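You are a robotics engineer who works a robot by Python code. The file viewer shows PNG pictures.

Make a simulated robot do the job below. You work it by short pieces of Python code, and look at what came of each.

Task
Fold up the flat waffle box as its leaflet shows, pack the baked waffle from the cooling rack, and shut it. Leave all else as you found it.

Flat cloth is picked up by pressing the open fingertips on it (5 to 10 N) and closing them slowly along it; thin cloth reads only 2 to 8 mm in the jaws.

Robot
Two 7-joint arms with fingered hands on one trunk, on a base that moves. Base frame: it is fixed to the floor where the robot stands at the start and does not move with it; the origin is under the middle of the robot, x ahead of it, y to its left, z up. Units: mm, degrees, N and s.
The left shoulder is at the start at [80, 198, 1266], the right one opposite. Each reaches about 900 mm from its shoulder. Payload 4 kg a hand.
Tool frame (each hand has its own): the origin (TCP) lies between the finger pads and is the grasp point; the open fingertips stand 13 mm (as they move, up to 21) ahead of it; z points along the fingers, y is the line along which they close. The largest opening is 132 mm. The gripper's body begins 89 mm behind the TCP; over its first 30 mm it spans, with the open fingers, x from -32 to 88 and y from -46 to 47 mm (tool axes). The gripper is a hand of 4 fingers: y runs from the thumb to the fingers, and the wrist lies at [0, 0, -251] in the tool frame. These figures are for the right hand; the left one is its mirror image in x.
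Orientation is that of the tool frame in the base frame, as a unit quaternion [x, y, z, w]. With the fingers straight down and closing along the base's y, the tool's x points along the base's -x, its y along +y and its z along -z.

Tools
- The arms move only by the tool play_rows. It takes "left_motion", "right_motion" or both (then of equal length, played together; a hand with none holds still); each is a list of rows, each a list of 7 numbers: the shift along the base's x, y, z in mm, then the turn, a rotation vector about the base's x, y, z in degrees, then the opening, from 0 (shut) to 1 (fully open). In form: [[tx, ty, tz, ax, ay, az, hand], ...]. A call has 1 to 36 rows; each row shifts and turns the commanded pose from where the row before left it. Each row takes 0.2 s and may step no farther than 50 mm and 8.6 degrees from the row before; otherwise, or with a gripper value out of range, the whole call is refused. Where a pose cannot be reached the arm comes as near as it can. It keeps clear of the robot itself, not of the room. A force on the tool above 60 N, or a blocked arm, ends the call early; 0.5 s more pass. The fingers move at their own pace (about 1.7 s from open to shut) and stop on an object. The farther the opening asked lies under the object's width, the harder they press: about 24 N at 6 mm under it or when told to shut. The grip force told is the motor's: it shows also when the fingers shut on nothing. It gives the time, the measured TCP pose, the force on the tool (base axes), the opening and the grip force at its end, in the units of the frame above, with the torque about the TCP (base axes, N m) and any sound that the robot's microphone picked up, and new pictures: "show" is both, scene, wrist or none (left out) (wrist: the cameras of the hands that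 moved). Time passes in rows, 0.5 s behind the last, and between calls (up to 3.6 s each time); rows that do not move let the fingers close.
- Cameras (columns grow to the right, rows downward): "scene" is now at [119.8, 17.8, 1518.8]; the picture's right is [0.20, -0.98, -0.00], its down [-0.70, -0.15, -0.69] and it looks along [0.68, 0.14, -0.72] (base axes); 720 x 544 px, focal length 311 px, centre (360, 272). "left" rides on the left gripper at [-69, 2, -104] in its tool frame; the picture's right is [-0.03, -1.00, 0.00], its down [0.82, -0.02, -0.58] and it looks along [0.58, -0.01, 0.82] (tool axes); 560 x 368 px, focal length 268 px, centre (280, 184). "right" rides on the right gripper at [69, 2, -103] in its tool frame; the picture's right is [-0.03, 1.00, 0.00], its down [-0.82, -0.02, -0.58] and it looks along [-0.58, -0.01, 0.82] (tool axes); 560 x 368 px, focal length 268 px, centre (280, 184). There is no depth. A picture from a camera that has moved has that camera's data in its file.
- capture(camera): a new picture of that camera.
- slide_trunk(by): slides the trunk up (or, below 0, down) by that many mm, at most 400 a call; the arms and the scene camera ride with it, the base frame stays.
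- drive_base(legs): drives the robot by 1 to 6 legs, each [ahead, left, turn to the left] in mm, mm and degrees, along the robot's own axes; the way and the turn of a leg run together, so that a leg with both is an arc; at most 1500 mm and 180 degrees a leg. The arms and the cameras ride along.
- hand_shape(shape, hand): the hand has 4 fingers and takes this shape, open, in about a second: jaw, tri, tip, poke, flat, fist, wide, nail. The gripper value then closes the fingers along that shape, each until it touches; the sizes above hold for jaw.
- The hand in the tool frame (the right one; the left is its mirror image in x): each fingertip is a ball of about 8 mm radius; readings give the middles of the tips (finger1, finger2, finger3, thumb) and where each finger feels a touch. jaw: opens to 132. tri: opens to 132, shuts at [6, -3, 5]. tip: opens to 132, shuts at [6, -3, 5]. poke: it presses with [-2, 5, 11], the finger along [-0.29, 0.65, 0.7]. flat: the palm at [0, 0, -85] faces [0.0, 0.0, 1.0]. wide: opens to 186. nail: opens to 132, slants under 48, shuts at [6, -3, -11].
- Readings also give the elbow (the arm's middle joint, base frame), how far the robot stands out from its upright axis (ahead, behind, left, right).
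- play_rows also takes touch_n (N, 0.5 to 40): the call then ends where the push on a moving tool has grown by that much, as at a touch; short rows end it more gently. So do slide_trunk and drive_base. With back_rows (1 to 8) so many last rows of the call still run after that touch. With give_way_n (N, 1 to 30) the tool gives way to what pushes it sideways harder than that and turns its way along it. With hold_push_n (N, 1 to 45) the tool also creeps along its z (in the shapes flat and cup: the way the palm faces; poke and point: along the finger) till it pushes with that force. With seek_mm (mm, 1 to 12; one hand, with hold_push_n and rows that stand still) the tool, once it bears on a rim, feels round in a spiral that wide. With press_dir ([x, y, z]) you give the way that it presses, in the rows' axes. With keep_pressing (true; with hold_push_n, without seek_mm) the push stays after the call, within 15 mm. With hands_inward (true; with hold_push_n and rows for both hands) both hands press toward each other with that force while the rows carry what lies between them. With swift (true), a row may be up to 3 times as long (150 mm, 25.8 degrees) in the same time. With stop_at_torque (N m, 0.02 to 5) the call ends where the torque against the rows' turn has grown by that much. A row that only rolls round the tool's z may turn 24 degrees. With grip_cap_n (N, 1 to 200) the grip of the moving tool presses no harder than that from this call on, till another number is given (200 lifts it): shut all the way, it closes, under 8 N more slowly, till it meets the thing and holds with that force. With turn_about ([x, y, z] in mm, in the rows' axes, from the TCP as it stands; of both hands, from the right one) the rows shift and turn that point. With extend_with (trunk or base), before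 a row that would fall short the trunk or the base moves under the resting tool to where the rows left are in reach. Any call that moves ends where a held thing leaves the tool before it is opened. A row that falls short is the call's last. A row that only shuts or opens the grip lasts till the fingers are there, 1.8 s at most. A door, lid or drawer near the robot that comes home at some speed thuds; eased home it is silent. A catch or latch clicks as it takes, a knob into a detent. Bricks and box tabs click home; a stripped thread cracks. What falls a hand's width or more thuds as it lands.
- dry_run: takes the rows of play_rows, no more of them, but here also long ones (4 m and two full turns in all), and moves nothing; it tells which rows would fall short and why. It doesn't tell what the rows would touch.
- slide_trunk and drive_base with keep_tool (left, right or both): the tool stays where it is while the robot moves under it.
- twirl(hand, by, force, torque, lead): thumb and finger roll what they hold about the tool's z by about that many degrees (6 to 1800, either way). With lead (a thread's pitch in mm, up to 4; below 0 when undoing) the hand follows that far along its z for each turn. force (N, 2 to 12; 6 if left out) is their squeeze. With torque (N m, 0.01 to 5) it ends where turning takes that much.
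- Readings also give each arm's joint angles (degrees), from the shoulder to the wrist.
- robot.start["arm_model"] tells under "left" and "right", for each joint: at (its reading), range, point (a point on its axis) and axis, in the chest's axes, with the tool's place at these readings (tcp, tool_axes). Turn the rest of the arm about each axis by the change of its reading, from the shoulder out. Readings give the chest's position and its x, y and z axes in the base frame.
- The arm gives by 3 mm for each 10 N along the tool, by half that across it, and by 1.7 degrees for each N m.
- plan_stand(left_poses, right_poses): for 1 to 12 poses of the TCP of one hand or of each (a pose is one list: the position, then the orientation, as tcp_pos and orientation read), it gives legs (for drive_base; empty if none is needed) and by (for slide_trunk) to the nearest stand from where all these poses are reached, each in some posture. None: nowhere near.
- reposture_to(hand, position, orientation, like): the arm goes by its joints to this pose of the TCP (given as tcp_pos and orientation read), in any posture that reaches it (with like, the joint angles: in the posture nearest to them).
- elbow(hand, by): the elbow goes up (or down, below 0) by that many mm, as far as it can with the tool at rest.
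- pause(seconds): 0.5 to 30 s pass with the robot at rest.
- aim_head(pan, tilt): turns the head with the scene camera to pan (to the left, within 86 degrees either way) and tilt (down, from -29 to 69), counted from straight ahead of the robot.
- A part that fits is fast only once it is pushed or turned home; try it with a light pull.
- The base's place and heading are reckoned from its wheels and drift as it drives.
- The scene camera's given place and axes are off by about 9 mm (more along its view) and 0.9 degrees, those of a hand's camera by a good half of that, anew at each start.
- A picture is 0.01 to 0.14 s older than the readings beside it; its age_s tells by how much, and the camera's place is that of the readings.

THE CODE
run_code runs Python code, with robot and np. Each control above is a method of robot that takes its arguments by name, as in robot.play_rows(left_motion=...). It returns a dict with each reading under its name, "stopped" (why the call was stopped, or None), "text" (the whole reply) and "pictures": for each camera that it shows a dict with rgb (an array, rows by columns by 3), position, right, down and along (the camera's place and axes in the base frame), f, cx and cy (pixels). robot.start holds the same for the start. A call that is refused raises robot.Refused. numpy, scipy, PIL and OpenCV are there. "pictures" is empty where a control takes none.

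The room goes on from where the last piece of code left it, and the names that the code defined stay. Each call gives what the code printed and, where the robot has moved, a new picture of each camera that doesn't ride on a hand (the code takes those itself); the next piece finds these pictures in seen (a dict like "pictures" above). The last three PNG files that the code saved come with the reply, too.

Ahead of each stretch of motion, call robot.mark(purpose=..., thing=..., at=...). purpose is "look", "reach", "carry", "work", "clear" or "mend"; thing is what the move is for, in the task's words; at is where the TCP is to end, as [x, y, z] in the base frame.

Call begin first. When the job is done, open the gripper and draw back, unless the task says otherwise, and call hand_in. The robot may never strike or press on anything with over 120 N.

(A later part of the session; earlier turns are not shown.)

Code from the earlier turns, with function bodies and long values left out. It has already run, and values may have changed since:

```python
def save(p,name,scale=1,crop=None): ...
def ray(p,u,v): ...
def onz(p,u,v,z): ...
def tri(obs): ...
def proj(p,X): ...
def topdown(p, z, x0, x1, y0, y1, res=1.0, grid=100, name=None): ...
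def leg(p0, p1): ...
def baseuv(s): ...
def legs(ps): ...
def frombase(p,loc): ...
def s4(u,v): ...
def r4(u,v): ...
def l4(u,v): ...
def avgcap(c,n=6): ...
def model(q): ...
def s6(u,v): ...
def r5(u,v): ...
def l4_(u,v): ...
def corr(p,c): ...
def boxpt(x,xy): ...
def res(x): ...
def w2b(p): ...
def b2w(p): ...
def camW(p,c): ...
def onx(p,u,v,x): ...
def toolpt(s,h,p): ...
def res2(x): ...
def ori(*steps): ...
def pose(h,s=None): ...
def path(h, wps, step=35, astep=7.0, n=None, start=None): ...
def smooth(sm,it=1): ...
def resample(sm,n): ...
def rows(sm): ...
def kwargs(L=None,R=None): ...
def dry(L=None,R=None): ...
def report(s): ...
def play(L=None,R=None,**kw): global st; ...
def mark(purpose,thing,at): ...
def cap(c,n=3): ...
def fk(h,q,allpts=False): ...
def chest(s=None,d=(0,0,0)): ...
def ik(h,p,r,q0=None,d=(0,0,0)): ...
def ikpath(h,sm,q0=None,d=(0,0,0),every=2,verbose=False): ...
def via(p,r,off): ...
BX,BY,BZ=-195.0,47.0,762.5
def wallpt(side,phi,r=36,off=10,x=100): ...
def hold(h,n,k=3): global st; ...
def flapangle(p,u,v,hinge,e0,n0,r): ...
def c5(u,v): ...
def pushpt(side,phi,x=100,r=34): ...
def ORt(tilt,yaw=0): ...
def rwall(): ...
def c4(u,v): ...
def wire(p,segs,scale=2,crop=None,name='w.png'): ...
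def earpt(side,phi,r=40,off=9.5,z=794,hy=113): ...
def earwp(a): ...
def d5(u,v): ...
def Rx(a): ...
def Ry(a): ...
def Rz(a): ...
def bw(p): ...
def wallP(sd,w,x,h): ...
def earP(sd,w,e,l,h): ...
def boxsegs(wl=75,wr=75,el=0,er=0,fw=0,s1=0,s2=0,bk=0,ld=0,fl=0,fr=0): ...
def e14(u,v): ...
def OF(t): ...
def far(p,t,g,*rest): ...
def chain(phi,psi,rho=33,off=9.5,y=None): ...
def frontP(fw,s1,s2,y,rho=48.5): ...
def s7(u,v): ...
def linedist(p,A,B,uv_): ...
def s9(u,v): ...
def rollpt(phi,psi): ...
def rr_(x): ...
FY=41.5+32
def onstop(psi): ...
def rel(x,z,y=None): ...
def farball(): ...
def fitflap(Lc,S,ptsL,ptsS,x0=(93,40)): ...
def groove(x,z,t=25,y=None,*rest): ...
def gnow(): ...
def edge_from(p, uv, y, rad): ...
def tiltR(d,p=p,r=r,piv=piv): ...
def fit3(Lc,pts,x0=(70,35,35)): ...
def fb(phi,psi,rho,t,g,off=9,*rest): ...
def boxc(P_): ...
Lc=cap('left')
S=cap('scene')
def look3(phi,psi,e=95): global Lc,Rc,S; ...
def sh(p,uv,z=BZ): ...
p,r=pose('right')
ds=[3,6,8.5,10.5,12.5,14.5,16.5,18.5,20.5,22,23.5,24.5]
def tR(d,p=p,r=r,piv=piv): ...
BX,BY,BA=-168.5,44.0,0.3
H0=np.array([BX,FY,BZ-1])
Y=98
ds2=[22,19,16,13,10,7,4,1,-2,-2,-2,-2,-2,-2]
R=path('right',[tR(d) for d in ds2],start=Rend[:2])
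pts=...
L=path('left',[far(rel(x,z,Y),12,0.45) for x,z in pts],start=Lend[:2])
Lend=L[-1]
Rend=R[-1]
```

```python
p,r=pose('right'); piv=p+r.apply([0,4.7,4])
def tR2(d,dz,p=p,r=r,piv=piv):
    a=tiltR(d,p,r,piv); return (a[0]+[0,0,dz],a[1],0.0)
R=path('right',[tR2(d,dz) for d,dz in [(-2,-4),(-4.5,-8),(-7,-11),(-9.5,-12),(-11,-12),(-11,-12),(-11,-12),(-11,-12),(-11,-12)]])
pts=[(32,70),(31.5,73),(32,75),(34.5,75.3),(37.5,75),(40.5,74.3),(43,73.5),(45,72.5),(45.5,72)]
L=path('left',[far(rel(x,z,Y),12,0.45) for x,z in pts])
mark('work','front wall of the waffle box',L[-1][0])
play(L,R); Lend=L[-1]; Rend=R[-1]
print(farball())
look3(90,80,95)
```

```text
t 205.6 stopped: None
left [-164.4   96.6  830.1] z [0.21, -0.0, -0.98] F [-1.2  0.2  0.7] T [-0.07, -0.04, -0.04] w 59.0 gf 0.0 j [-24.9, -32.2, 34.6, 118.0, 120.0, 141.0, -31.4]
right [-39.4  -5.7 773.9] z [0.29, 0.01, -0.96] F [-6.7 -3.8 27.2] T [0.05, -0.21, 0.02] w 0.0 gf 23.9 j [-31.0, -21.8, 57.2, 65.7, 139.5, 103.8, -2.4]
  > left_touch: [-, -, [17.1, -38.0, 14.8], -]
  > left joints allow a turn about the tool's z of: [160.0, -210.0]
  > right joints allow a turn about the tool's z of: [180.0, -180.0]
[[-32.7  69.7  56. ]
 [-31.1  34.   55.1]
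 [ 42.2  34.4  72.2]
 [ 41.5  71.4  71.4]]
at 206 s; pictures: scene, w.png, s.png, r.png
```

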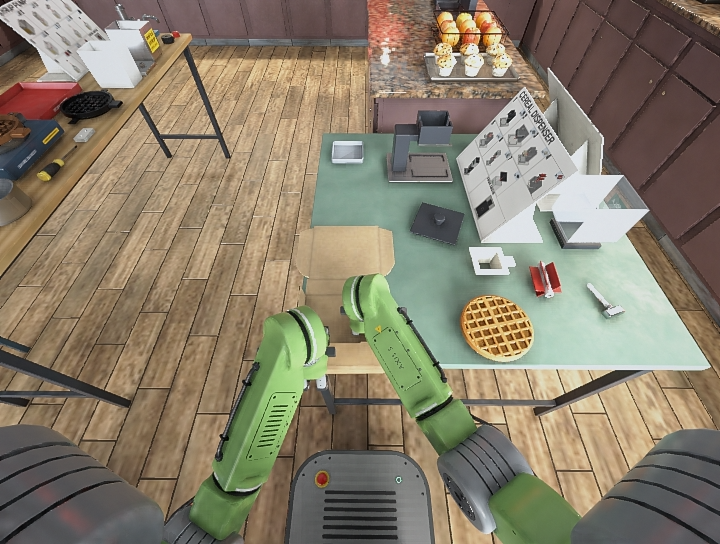

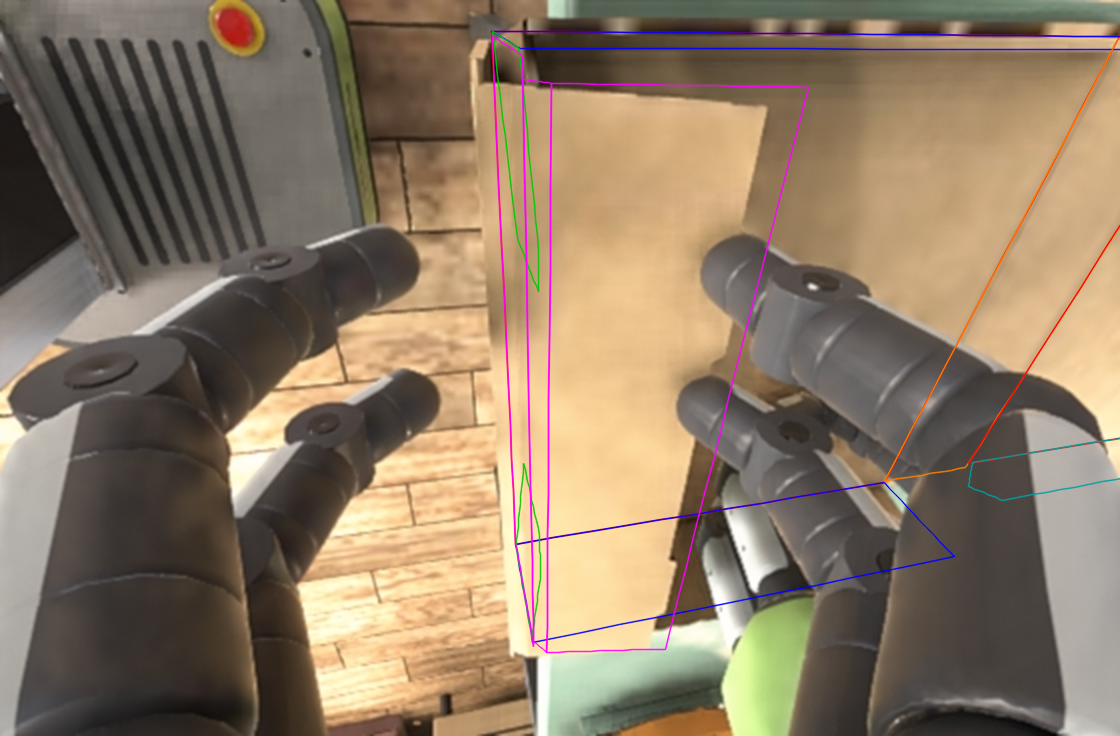

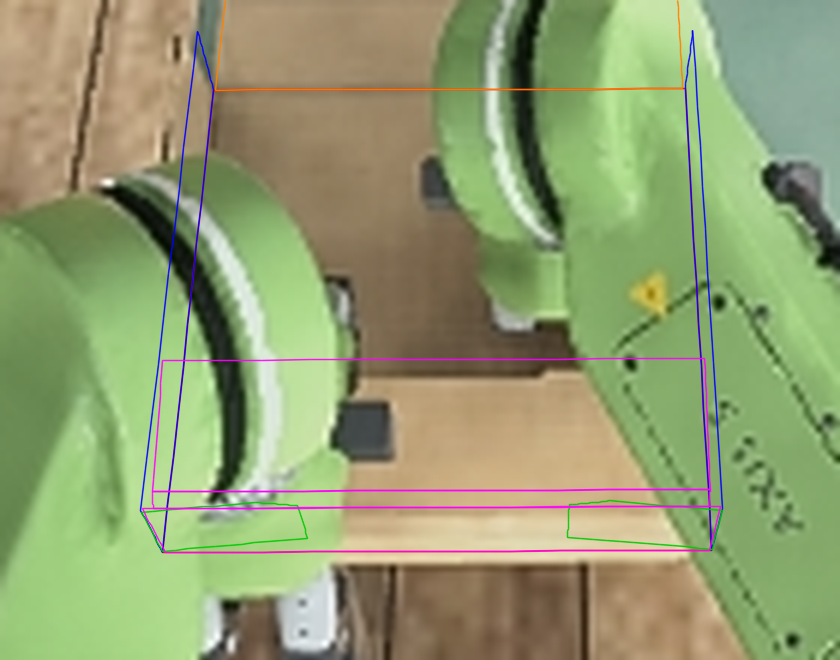

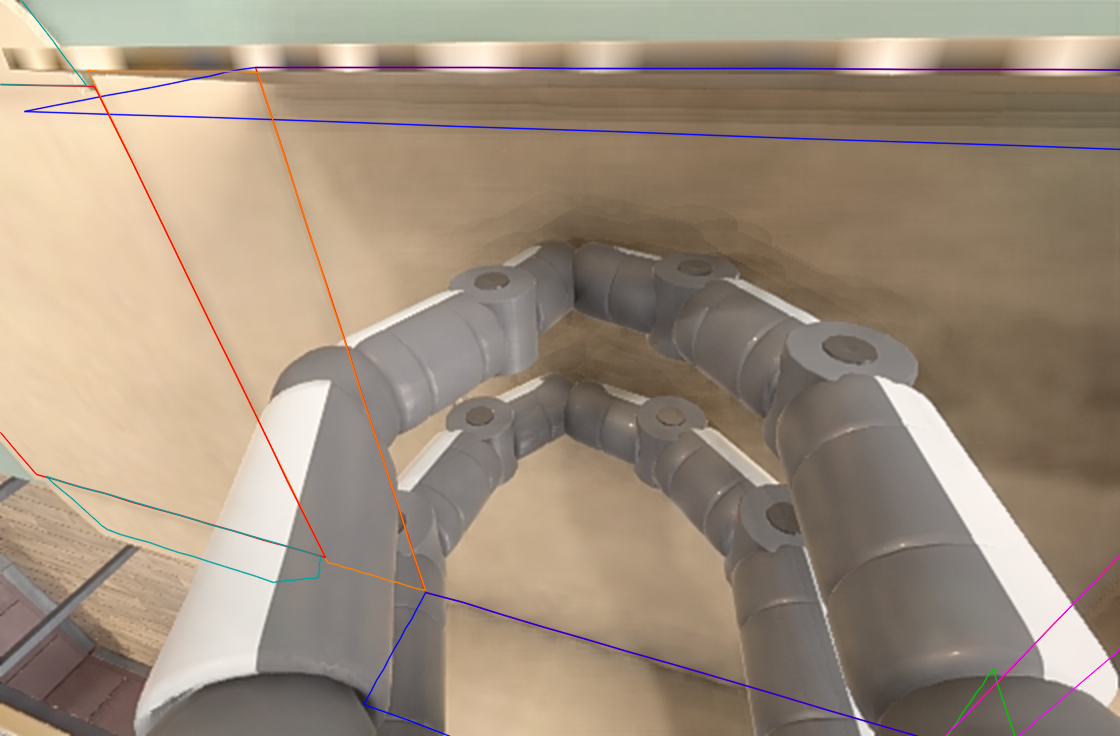

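```python
def span(nx,nz,fx,fz,*rest):
    t=np.degrees(np.arctan2(fz-nz,fx-nx)); s=np.hypot(fx-nx,fz-nz); g=max(0,(s/2-8)/66)
    return far(rel(fx,fz,Y),t,g,*rest)
Y=96.6
# the last path began from the measured pose, which the commanded one matches
cur=pose('left')
pts=[(-28,53,40.5,72),(-23,50,39,72),(-19,47.5,38,72),(-16.5,46,37.5,71.5),(-16.5,46,37.5,71.5),(-13.5,46,40,71.3),(-10.5,46,42.5,71),(-8,46,44.5,70.5),(-6.5,46,45.5,70)]
L=path('left',[span(*q) for q in pts])
print([round(a[2],2) for a in L])
mark('work','front wall of the waffle box',L[-1][0])
play(L,None); Lend=L[-1]
print(farball())
look3(90,84,95)
```

```text
[0.45, np.float64(0.42), np.float64(0.38), np.float64(0.35), np.float64(0.33), np.float64(0.33), np.float64(0.33), np.float64(0.32), np.float64(0.32), np.float64(0.31)]
t 207.9 stopped: None
left [-152.3   98.   831.4] z [0.42, 0.0, -0.91] F [-4.2  3.5 18.4] T [-0.12, 0.48, 0.01] w 47.1 gf 22.0 j [-29.9, -33.0, 22.9, 127.9, 127.6, 118.6, -12.9]
right [-39.3  -5.7 773.8] z [0.3, 0.01, -0.95] F [-4.5 -3.4 26.9] T [0.07, -0.24, 0.0] w 0.0 gf 24.2 j [-31.0, -21.6, 57.1, 65.6, 139.7, 103.6, -2.4]
  > left_touch: [[-18.8, 24.7, 11.1], [17.1, 25.0, 11.3], [17.7, -31.8, 14.4], [-16.2, -36.0, 14.2]]
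  > left joints allow a turn about the tool's z of: [170.0, -180.0]
[[-5.7 71.7 56.4]
 [-6.7 36.  56.1]
 [48.4 36.4 78.8]
 [47.  72.2 78.8]]
at 208 s; pictures: scene, w.png, s.png, r.png
```

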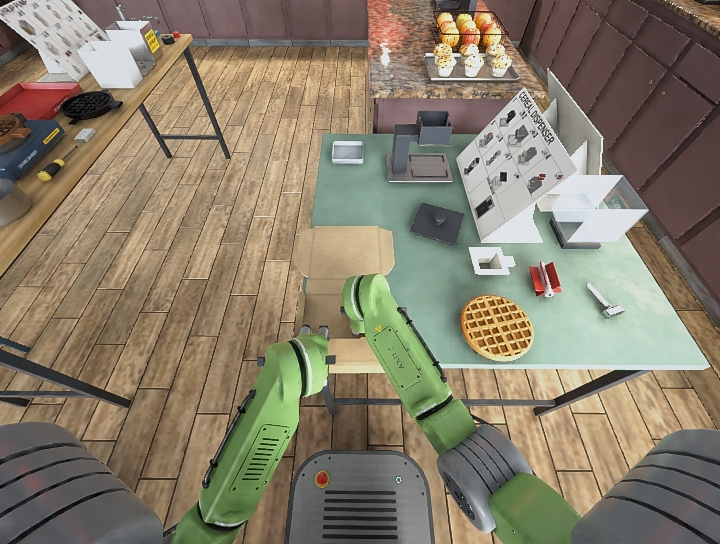

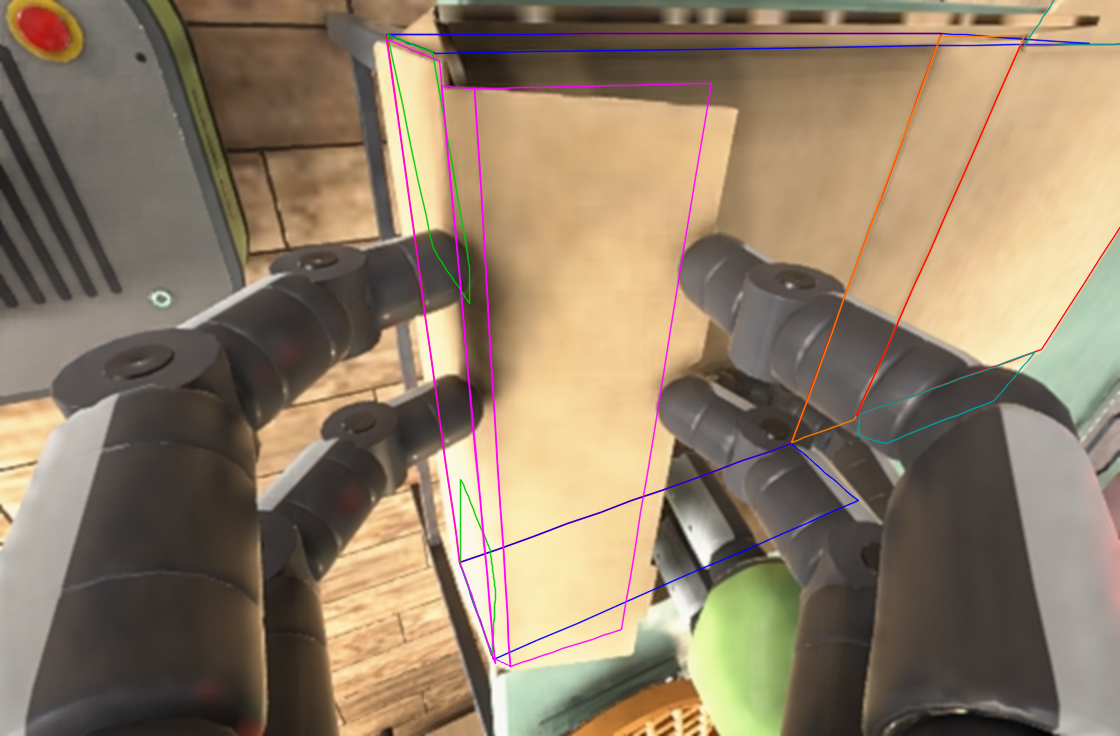

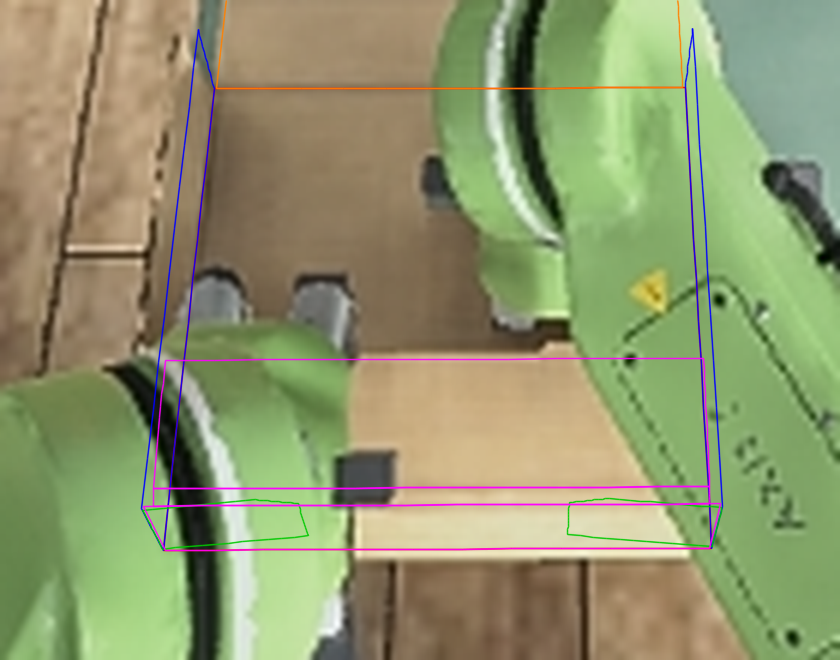

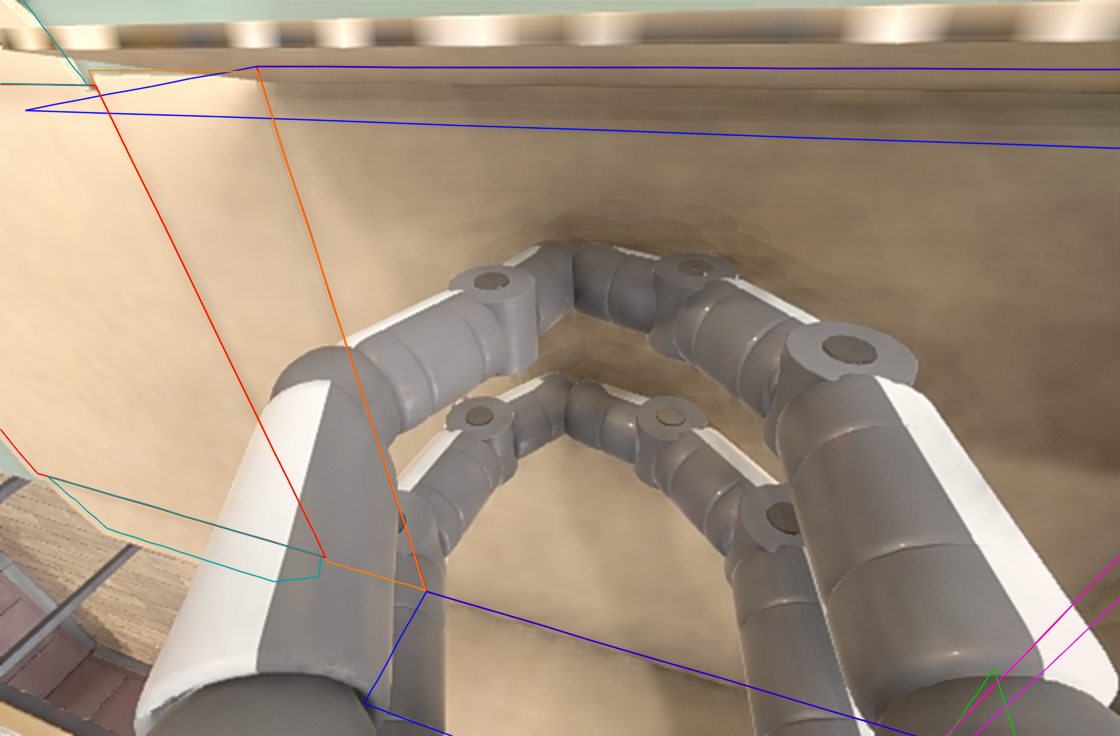

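```python
BX=-171.5; H0=np.array([BX,FY,BZ-1])
G=0.336
pts=[(46.5,74,24.8),(43,75,24.5),(41.5,73,24.5),(42,69.5,24.5),(44.5,67,24),(46.5,64,23),(47.5,60,21.5),(48,56,19.5),(48,52,17.5),(47.5,48.5,15.5),(46.5,45,13.5),(45.5,42,12),(44.5,39.5,10.5)]
L=path('left',[far(rel(x,z,Y),t,G) for x,z,t in pts],start=Lend[:2])
mark('work','inner wall of the waffle box',L[-1][0])
play(L,None); Lend=L[-1]
print(farball())
look3(90,120,95)
```

```text
t 211.0 stopped: None
left [-156.4   97.   820.9] z [0.21, -0.0, -0.98] F [-5.4  5.  47.3] T [-0.03, 0.13, -0.01] w 48.5 gf 18.9 j [-23.5, -29.0, 31.6, 116.4, 122.0, 139.1, -30.7]
right [-39.4  -5.7 773.8] z [0.3, 0.01, -0.95] F [-1.8 -2.9 24.6] T [0.07, -0.24, 0.03] w 0.0 gf 23.6 j [-30.9, -21.4, 56.9, 65.3, 139.8, 103.4, -2.3]
  > left_touch: [[-19.0, 15.5, 6.4], [18.2, 16.1, 6.3], [18.0, -34.5, 14.1], [-15.7, -39.1, 13.7]]
  > left joints allow a turn about the tool's z of: [150.0, -200.0]
[[-3.8 71.7 56.5]
 [-4.  35.2 56.9]
 [50.6 34.7 62. ]
 [50.  71.2 62. ]]
at 211 s; pictures: scene, w.png, s.png, r.png
```

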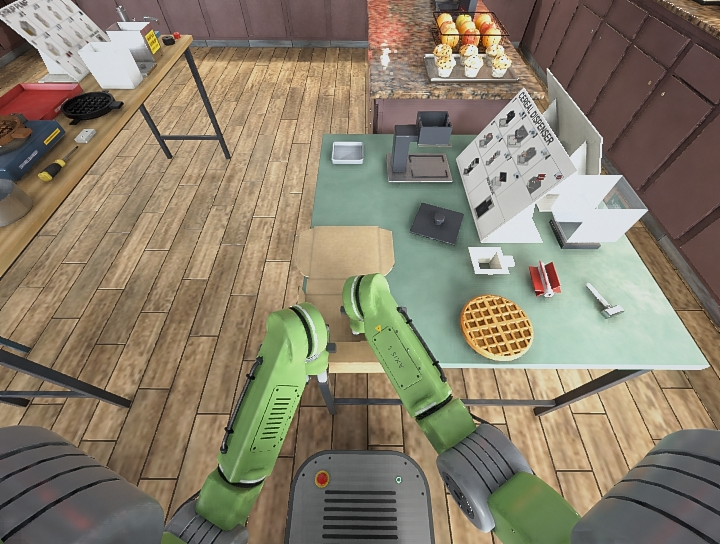

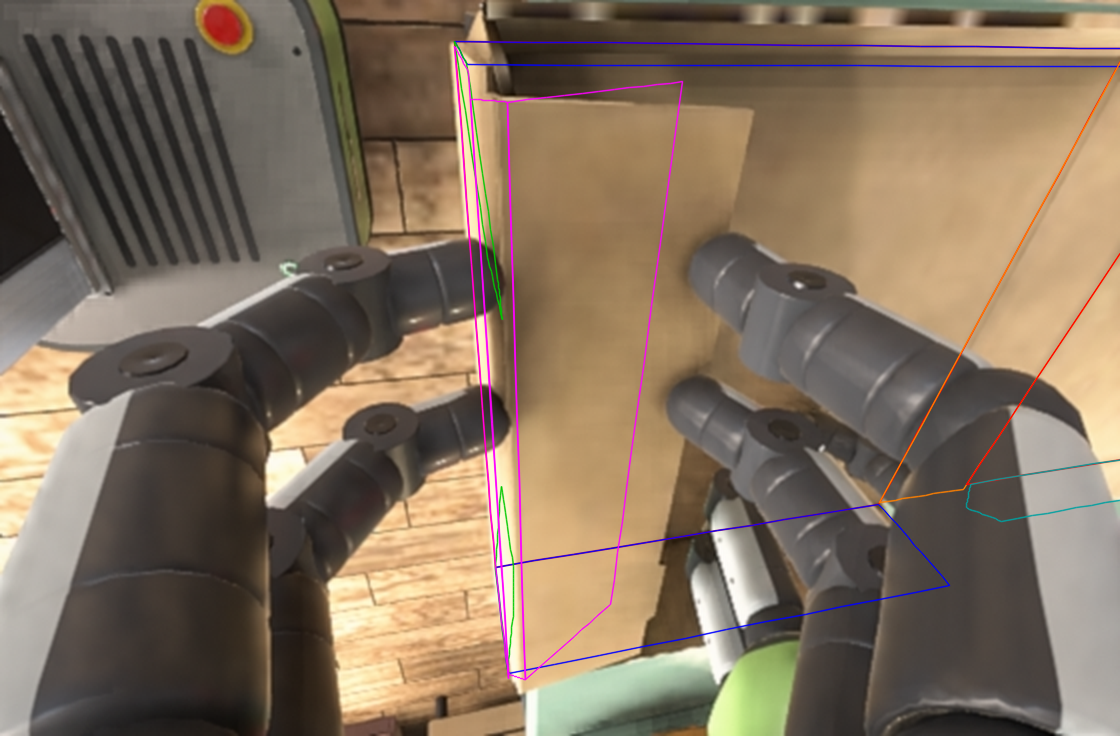

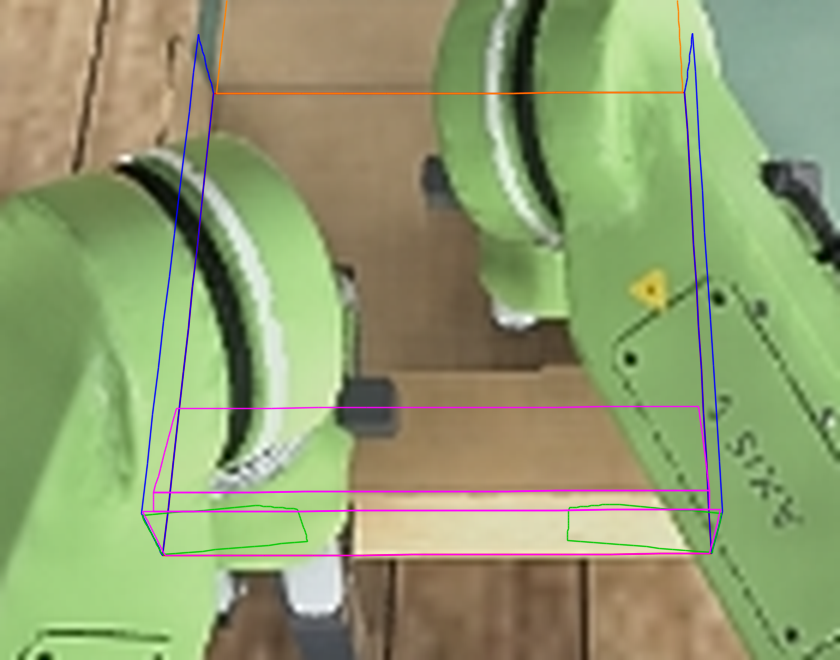

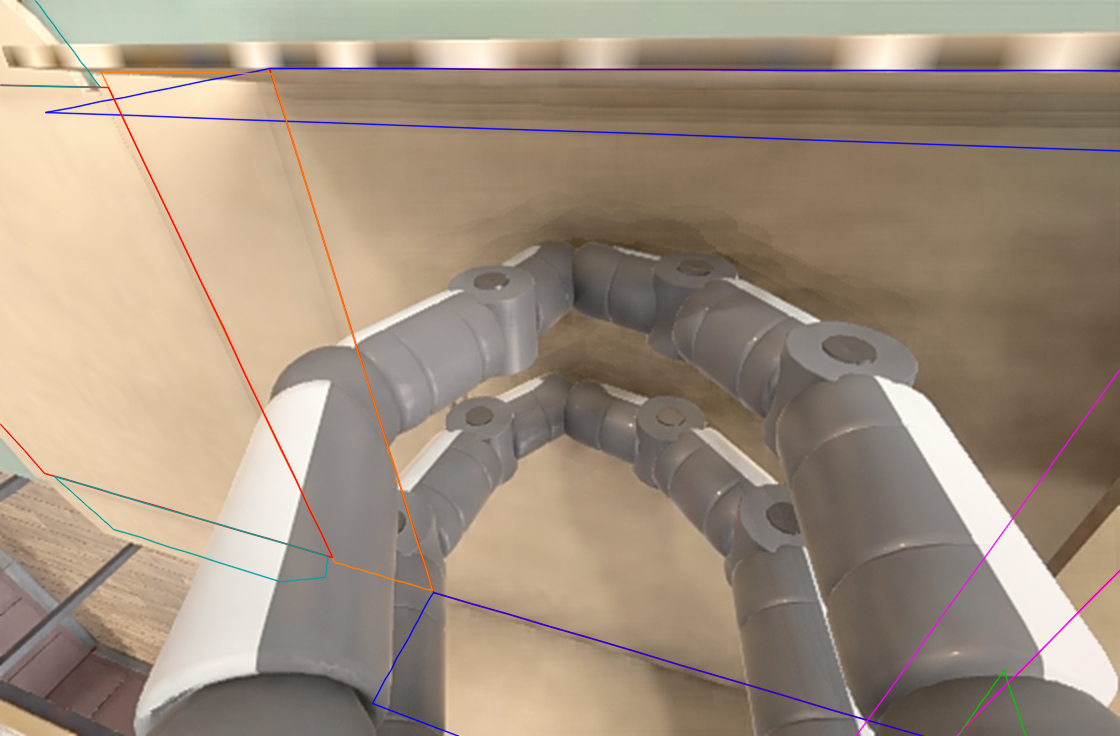

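```python
pts=[(47,48,9,.34),(49,57,7.5,.35),(49.5,64.5,6,.37),(49,65,6,.45),(48.5,65,6,.52),(48.5,65,6.5,.52),(48,62,7.5,.52),(48,58,8.5,.52),(47.5,54,9,.52),(47,50,9,.52),(46,46.5,9,.52),(45,43,9,.52)]
L=path('left',[far(rel(x,z,Y),t,g) for x,z,t,g in pts],start=Lend[:2])
mark('mend','inner wall of the waffle box',L[-1][0])
play(L,None); Lend=L[-1]
print(farball())
look3(90,118,95)
```

```text
t 213.9 stopped: None
left [-169.5   96.5  802.8] z [0.16, -0.0, -0.99] F [-1.   0.3 -0.4] T [0.02, -0.0, 0.0] w 68.9 gf 0.1 j [-24.2, -29.4, 29.4, 116.4, 122.9, 138.8, -29.6]
right [-39.   -5.6 773.9] z [0.3, 0.01, -0.95] F [-5.9 -3.5 26.8] T [0.06, -0.23, 0.0] w 0.0 gf 23.7 j [-31.0, -21.8, 57.3, 65.7, 139.6, 103.9, -2.4]
  > left joints allow a turn about the tool's z of: [150.0, -210.0]
[[-38.9  69.9  29.7]
 [-38.2  34.6  29.7]
 [ 45.1  34.2  43.3]
 [ 45.3  71.8  43.3]]
at 214 s; pictures: scene, w.png, s.png, r.png
```

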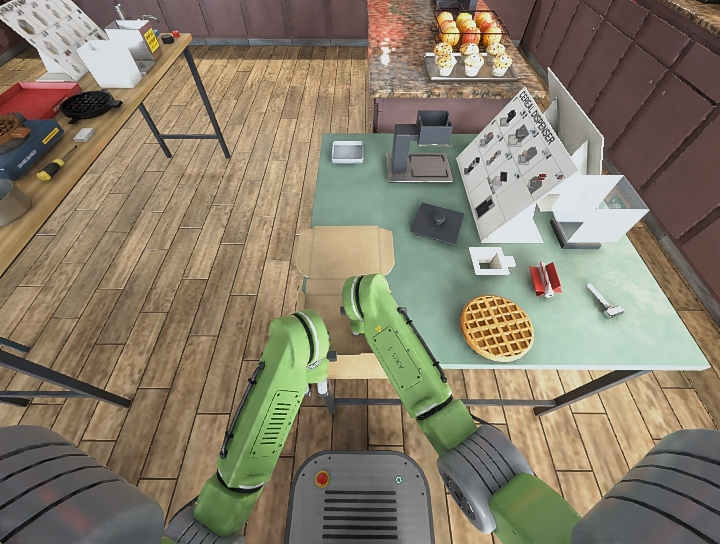

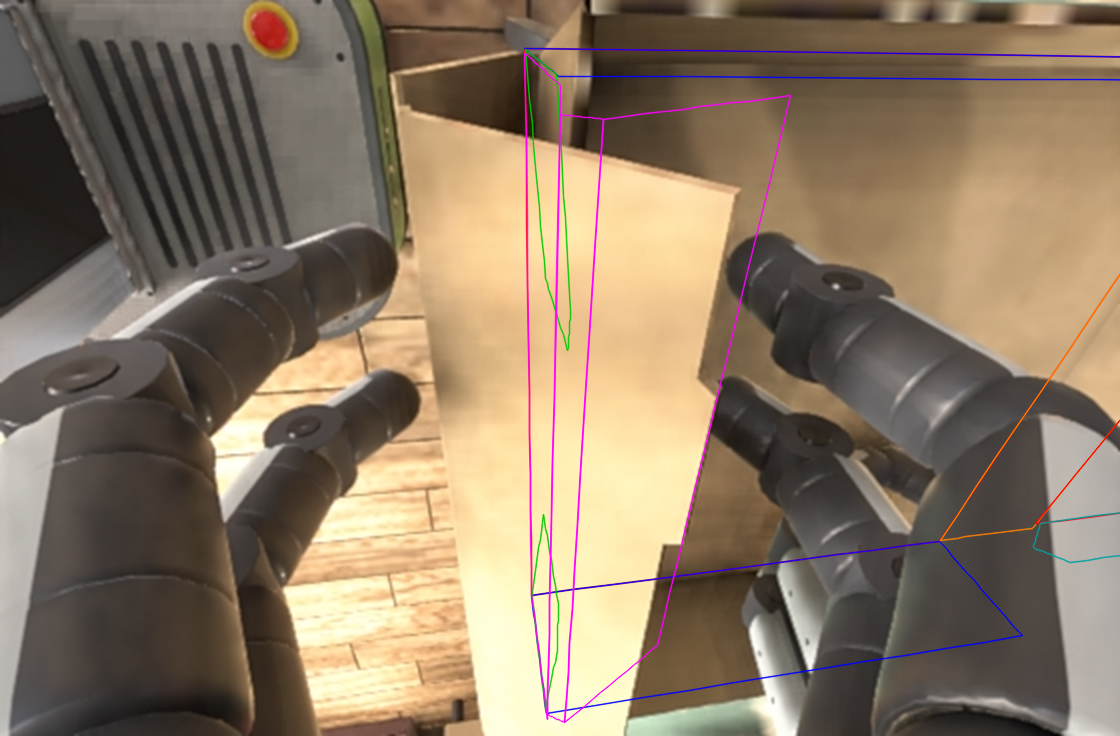

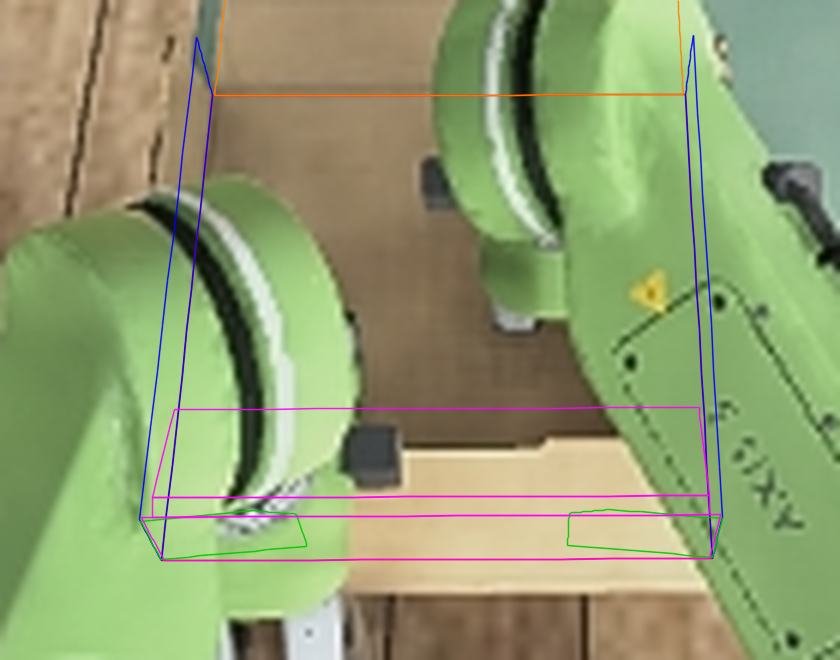

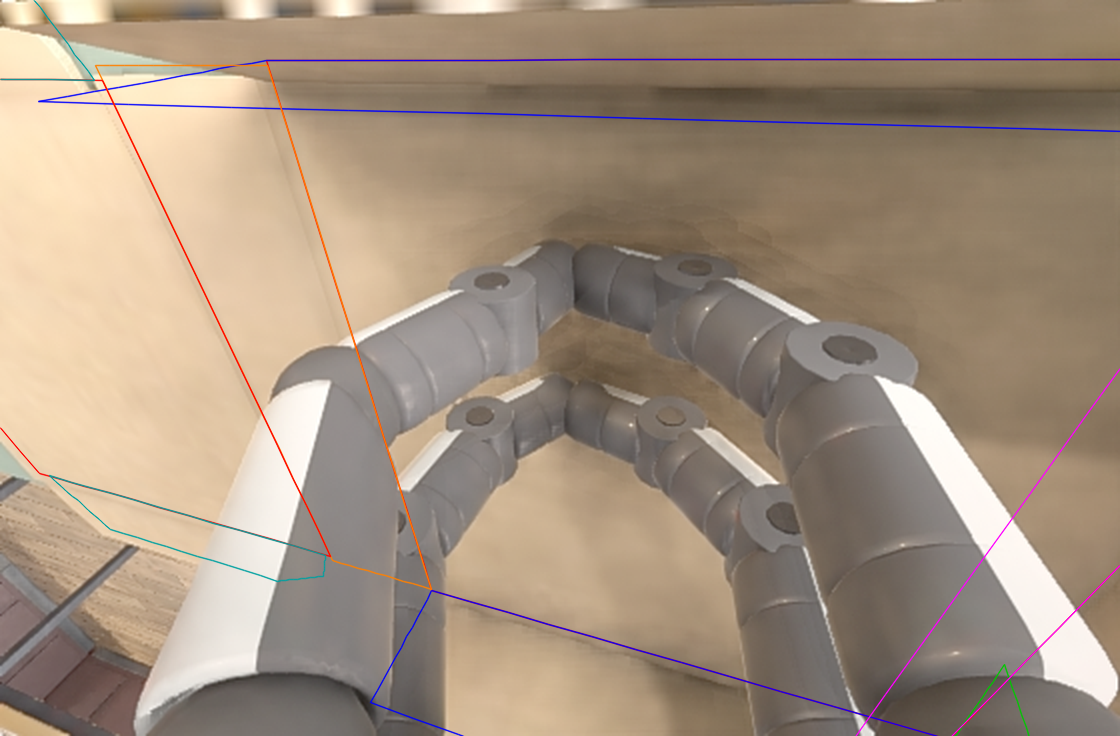

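```python
phi,s1,s2=fit3(Lc,[(('top',111,0),(197,37)),(('in',104,0),(204,55)),(('in',103,48.5),(369,96)),(('in',78,48.5),(351,189))],(60,40,40))
print(chain(phi,s1+s2,51,0)-H0,chain(phi,s1+s2,0,0)-H0)
wire(Lc,boxsegs(74,74,88,88,phi,s1,s2),2,None,'w.png')
wire(S,boxsegs(74,74,88,88,phi,s1,s2),6,(270,280,410,390),'s.png')
```

```text
[64.2 36.7 33.8] [  4.8 -12.1   4.   -0.   -1.3  -6.4  -3.6  -1.    0.3]
[14.1  0.  90.4] [-21.7   0.   54.1]
at 214 s; pictures: w.png, s.png
```

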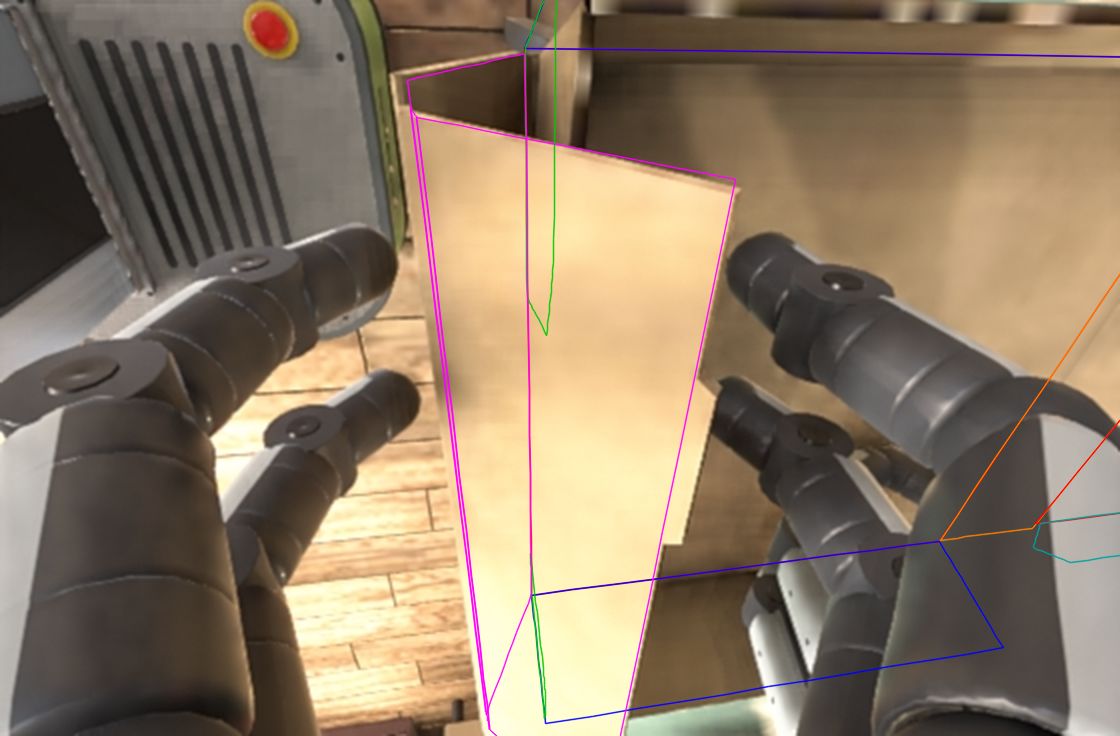

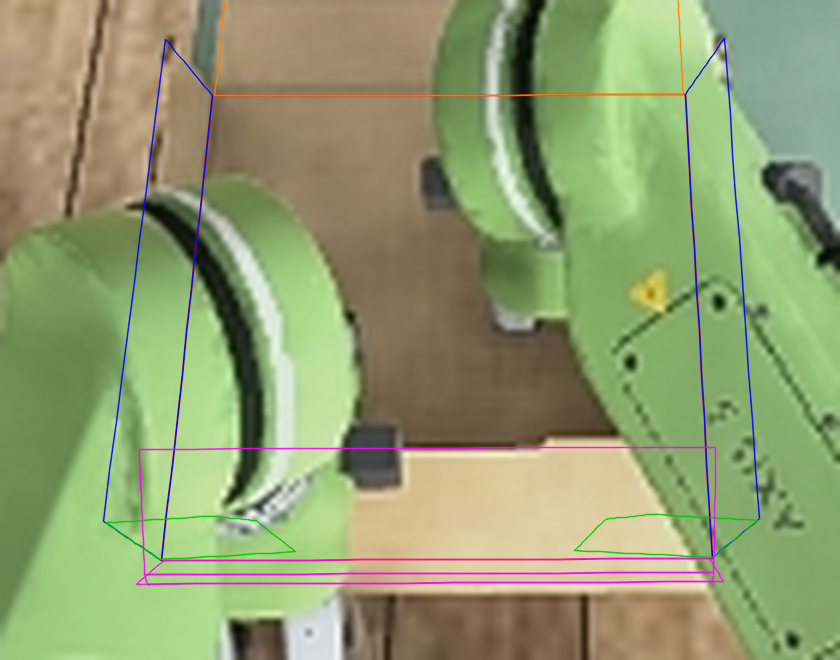

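```python
def sp2(fx,fz,t,s,*rest): return far(rel(fx,fz,Y),t,(s/2-8)/66,*rest)
pts=[(42,58,15.5,86),(39,76,22,88),(33,94,29,88),(22,107,35.5,86),(8,110,41,74),(-4,104,44,60),(-9,97,44,56),(-10,92,44,56),(-10,89,44,56),(-9.5,87,44,56),(-8.5,85.5,44,56),
     (-4,84,44,56),(3,82.5,44,56),(11,81,44,56),(19,79,44,56),(26,77,44,56),(30.5,75.5,44,56),(33,74.5,44,56)]
L=path('left',[sp2(*q) for q in pts],start=Lend[:2])
dry(L,None)
mark('mend','front wall of the waffle box',L[-1][0])
play(L,None); Lend=L[-1]
print(farball())
look3(90,76,95)
```

```text
every row is in reach
left fingertips at the last pose, as now bent (base frame): [[505.0, -152.0, 789.0], [540.0, -161.0, 789.0], [556.0, -102.0, 848.0], [520.0, -93.0, 848.0]]
t 217.9 stopped: None
left [-161.7   97.7  823.1] z [0.69, 0.0, -0.72] F [-2.7  0.6  2.8] T [-0.0, 0.05, 0.01] w 40.9 gf 0.0 j [-47.3, -41.0, 9.1, 133.7, 122.2, 85.9, 24.7]
right [-39.   -5.5 773.8] z [0.3, 0.01, -0.95] F [-3.5 -3.2 26. ] T [0.08, -0.23, -0.01] w 0.0 gf 23.8 j [-31.0, -21.6, 56.8, 65.5, 139.8, 103.2, -2.0]
  > left_touch: [[-18.9, 24.1, 9.8], [17.9, 23.2, 9.9], -, -]
  > left joints allow a turn about the tool's z of: [200.0, -140.0]
[[-5.8 71.6 37.2]
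 [-5.8 37.  38.1]
 [32.4 35.5 77.2]
 [33.3 72.6 77.4]]
at 218 s; pictures: scene, w.png, s.png, r.png
```

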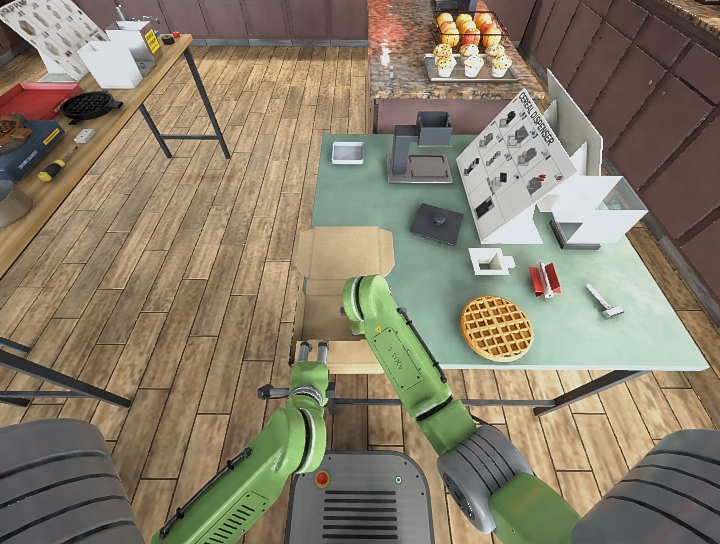

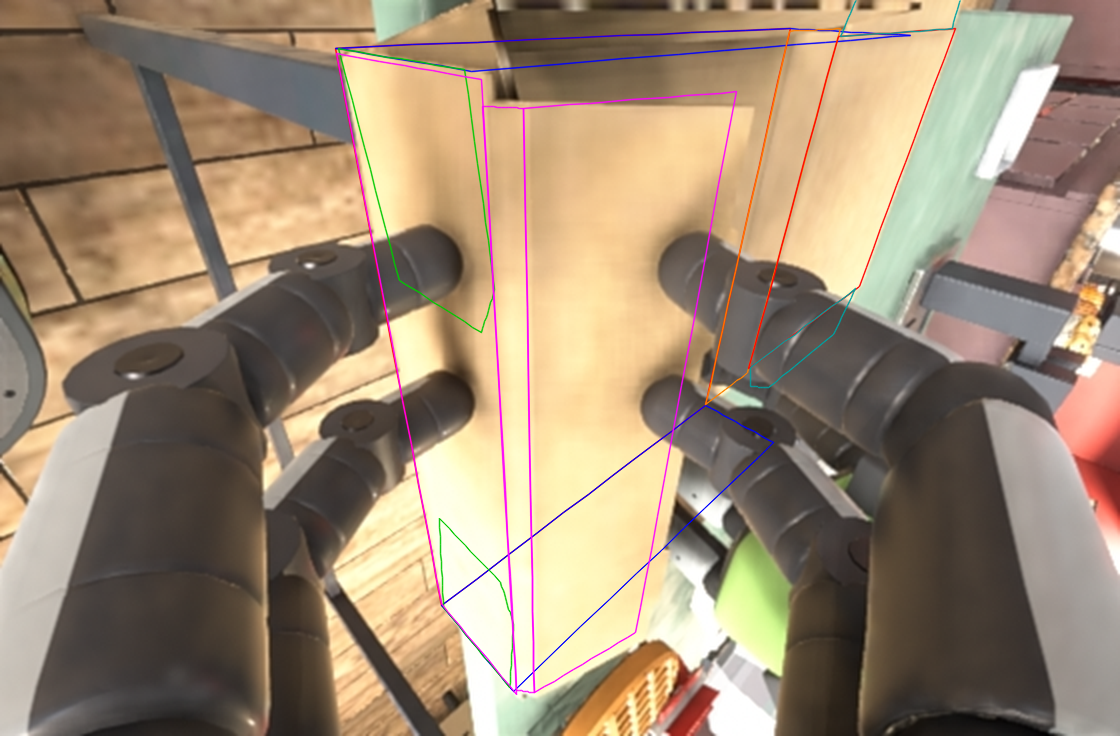

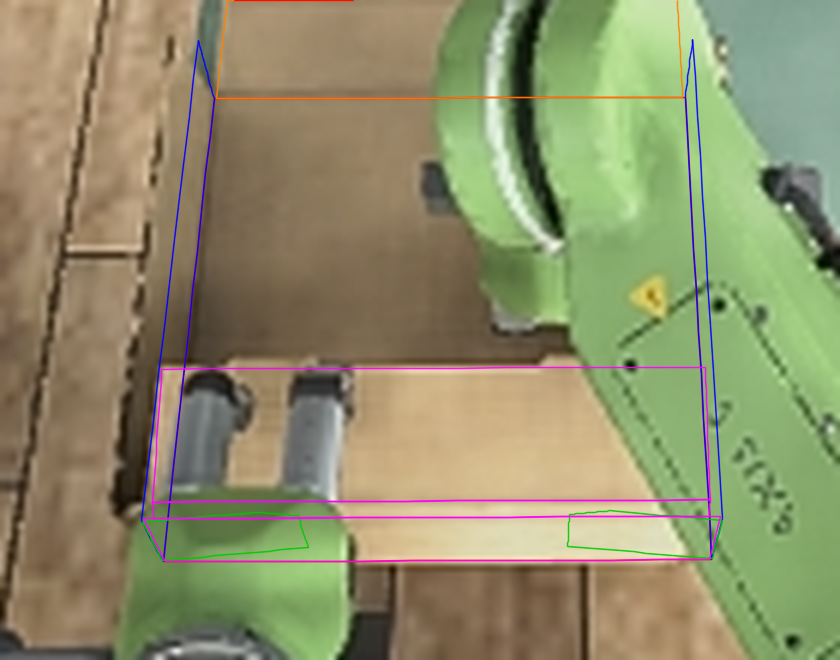

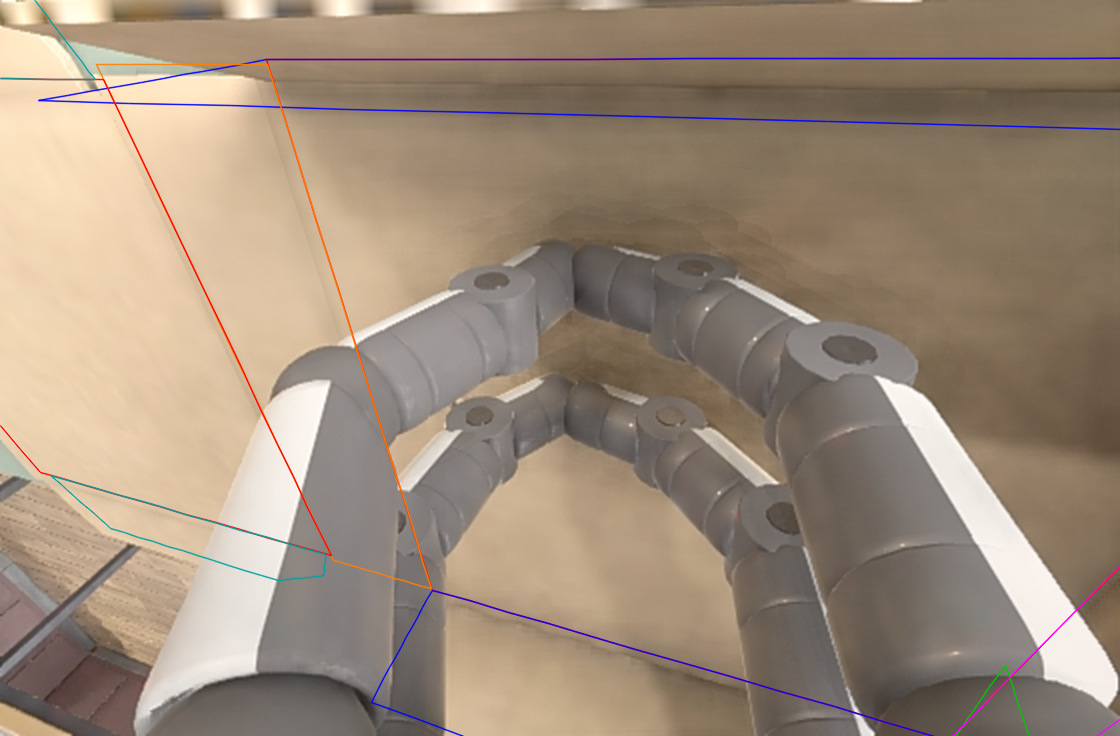

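```python
def sp3(nx,nz,t,s,*rest): return sp2(nx+s*np.cos(np.radians(t)),nz+s*np.sin(np.radians(t)),t,s,*rest)
pts=[(-8,35.5,40),(-8.5,35,36),(-8.7,34.5,32),(-8.7,34,28),(-8.7,33.5,24),(-8.7,33,20.5),(-8.7,32.5,17),(-8.7,32,14),(-8.7,31.5,11.5)]
L=path('left',[sp3(*q,56) for q in pts],start=Lend[:2])
mark('work','inner wall of the waffle box',L[-1][0])
play(L,None); Lend=L[-1]
print(farball())
look3(91,115,95)
```

```text
t 220.3 stopped: None
left [-152.2   97.4  819.4] z [0.24, -0.01, -0.97] F [-4.7  6.3 32.3] T [-0.44, -0.81, 0.06] w 41.2 gf 0.0 j [-23.6, -28.7, 28.5, 118.5, 125.5, 133.4, -26.4]
right [-39.   -5.6 773.8] z [0.3, 0.01, -0.95] F [-1.9 -2.6 26.3] T [0.08, -0.27, -0.02] w 0.0 gf 23.8 j [-30.9, -21.3, 56.5, 65.3, 140.0, 102.9, -2.0]
  > left_touch: [[-18.1, 22.5, 7.1], [17.9, 22.5, 7.1], [15.3, -21.7, 11.9], -]
  > left joints allow a turn about the tool's z of: [160.0, -200.0]
[[-8.  71.2 45.5]
 [-7.6 35.5 45.9]
 [43.9 36.2 61.1]
 [47.4 72.6 59.6]]
at 220 s; pictures: scene, w.png, s.png, r.png
```

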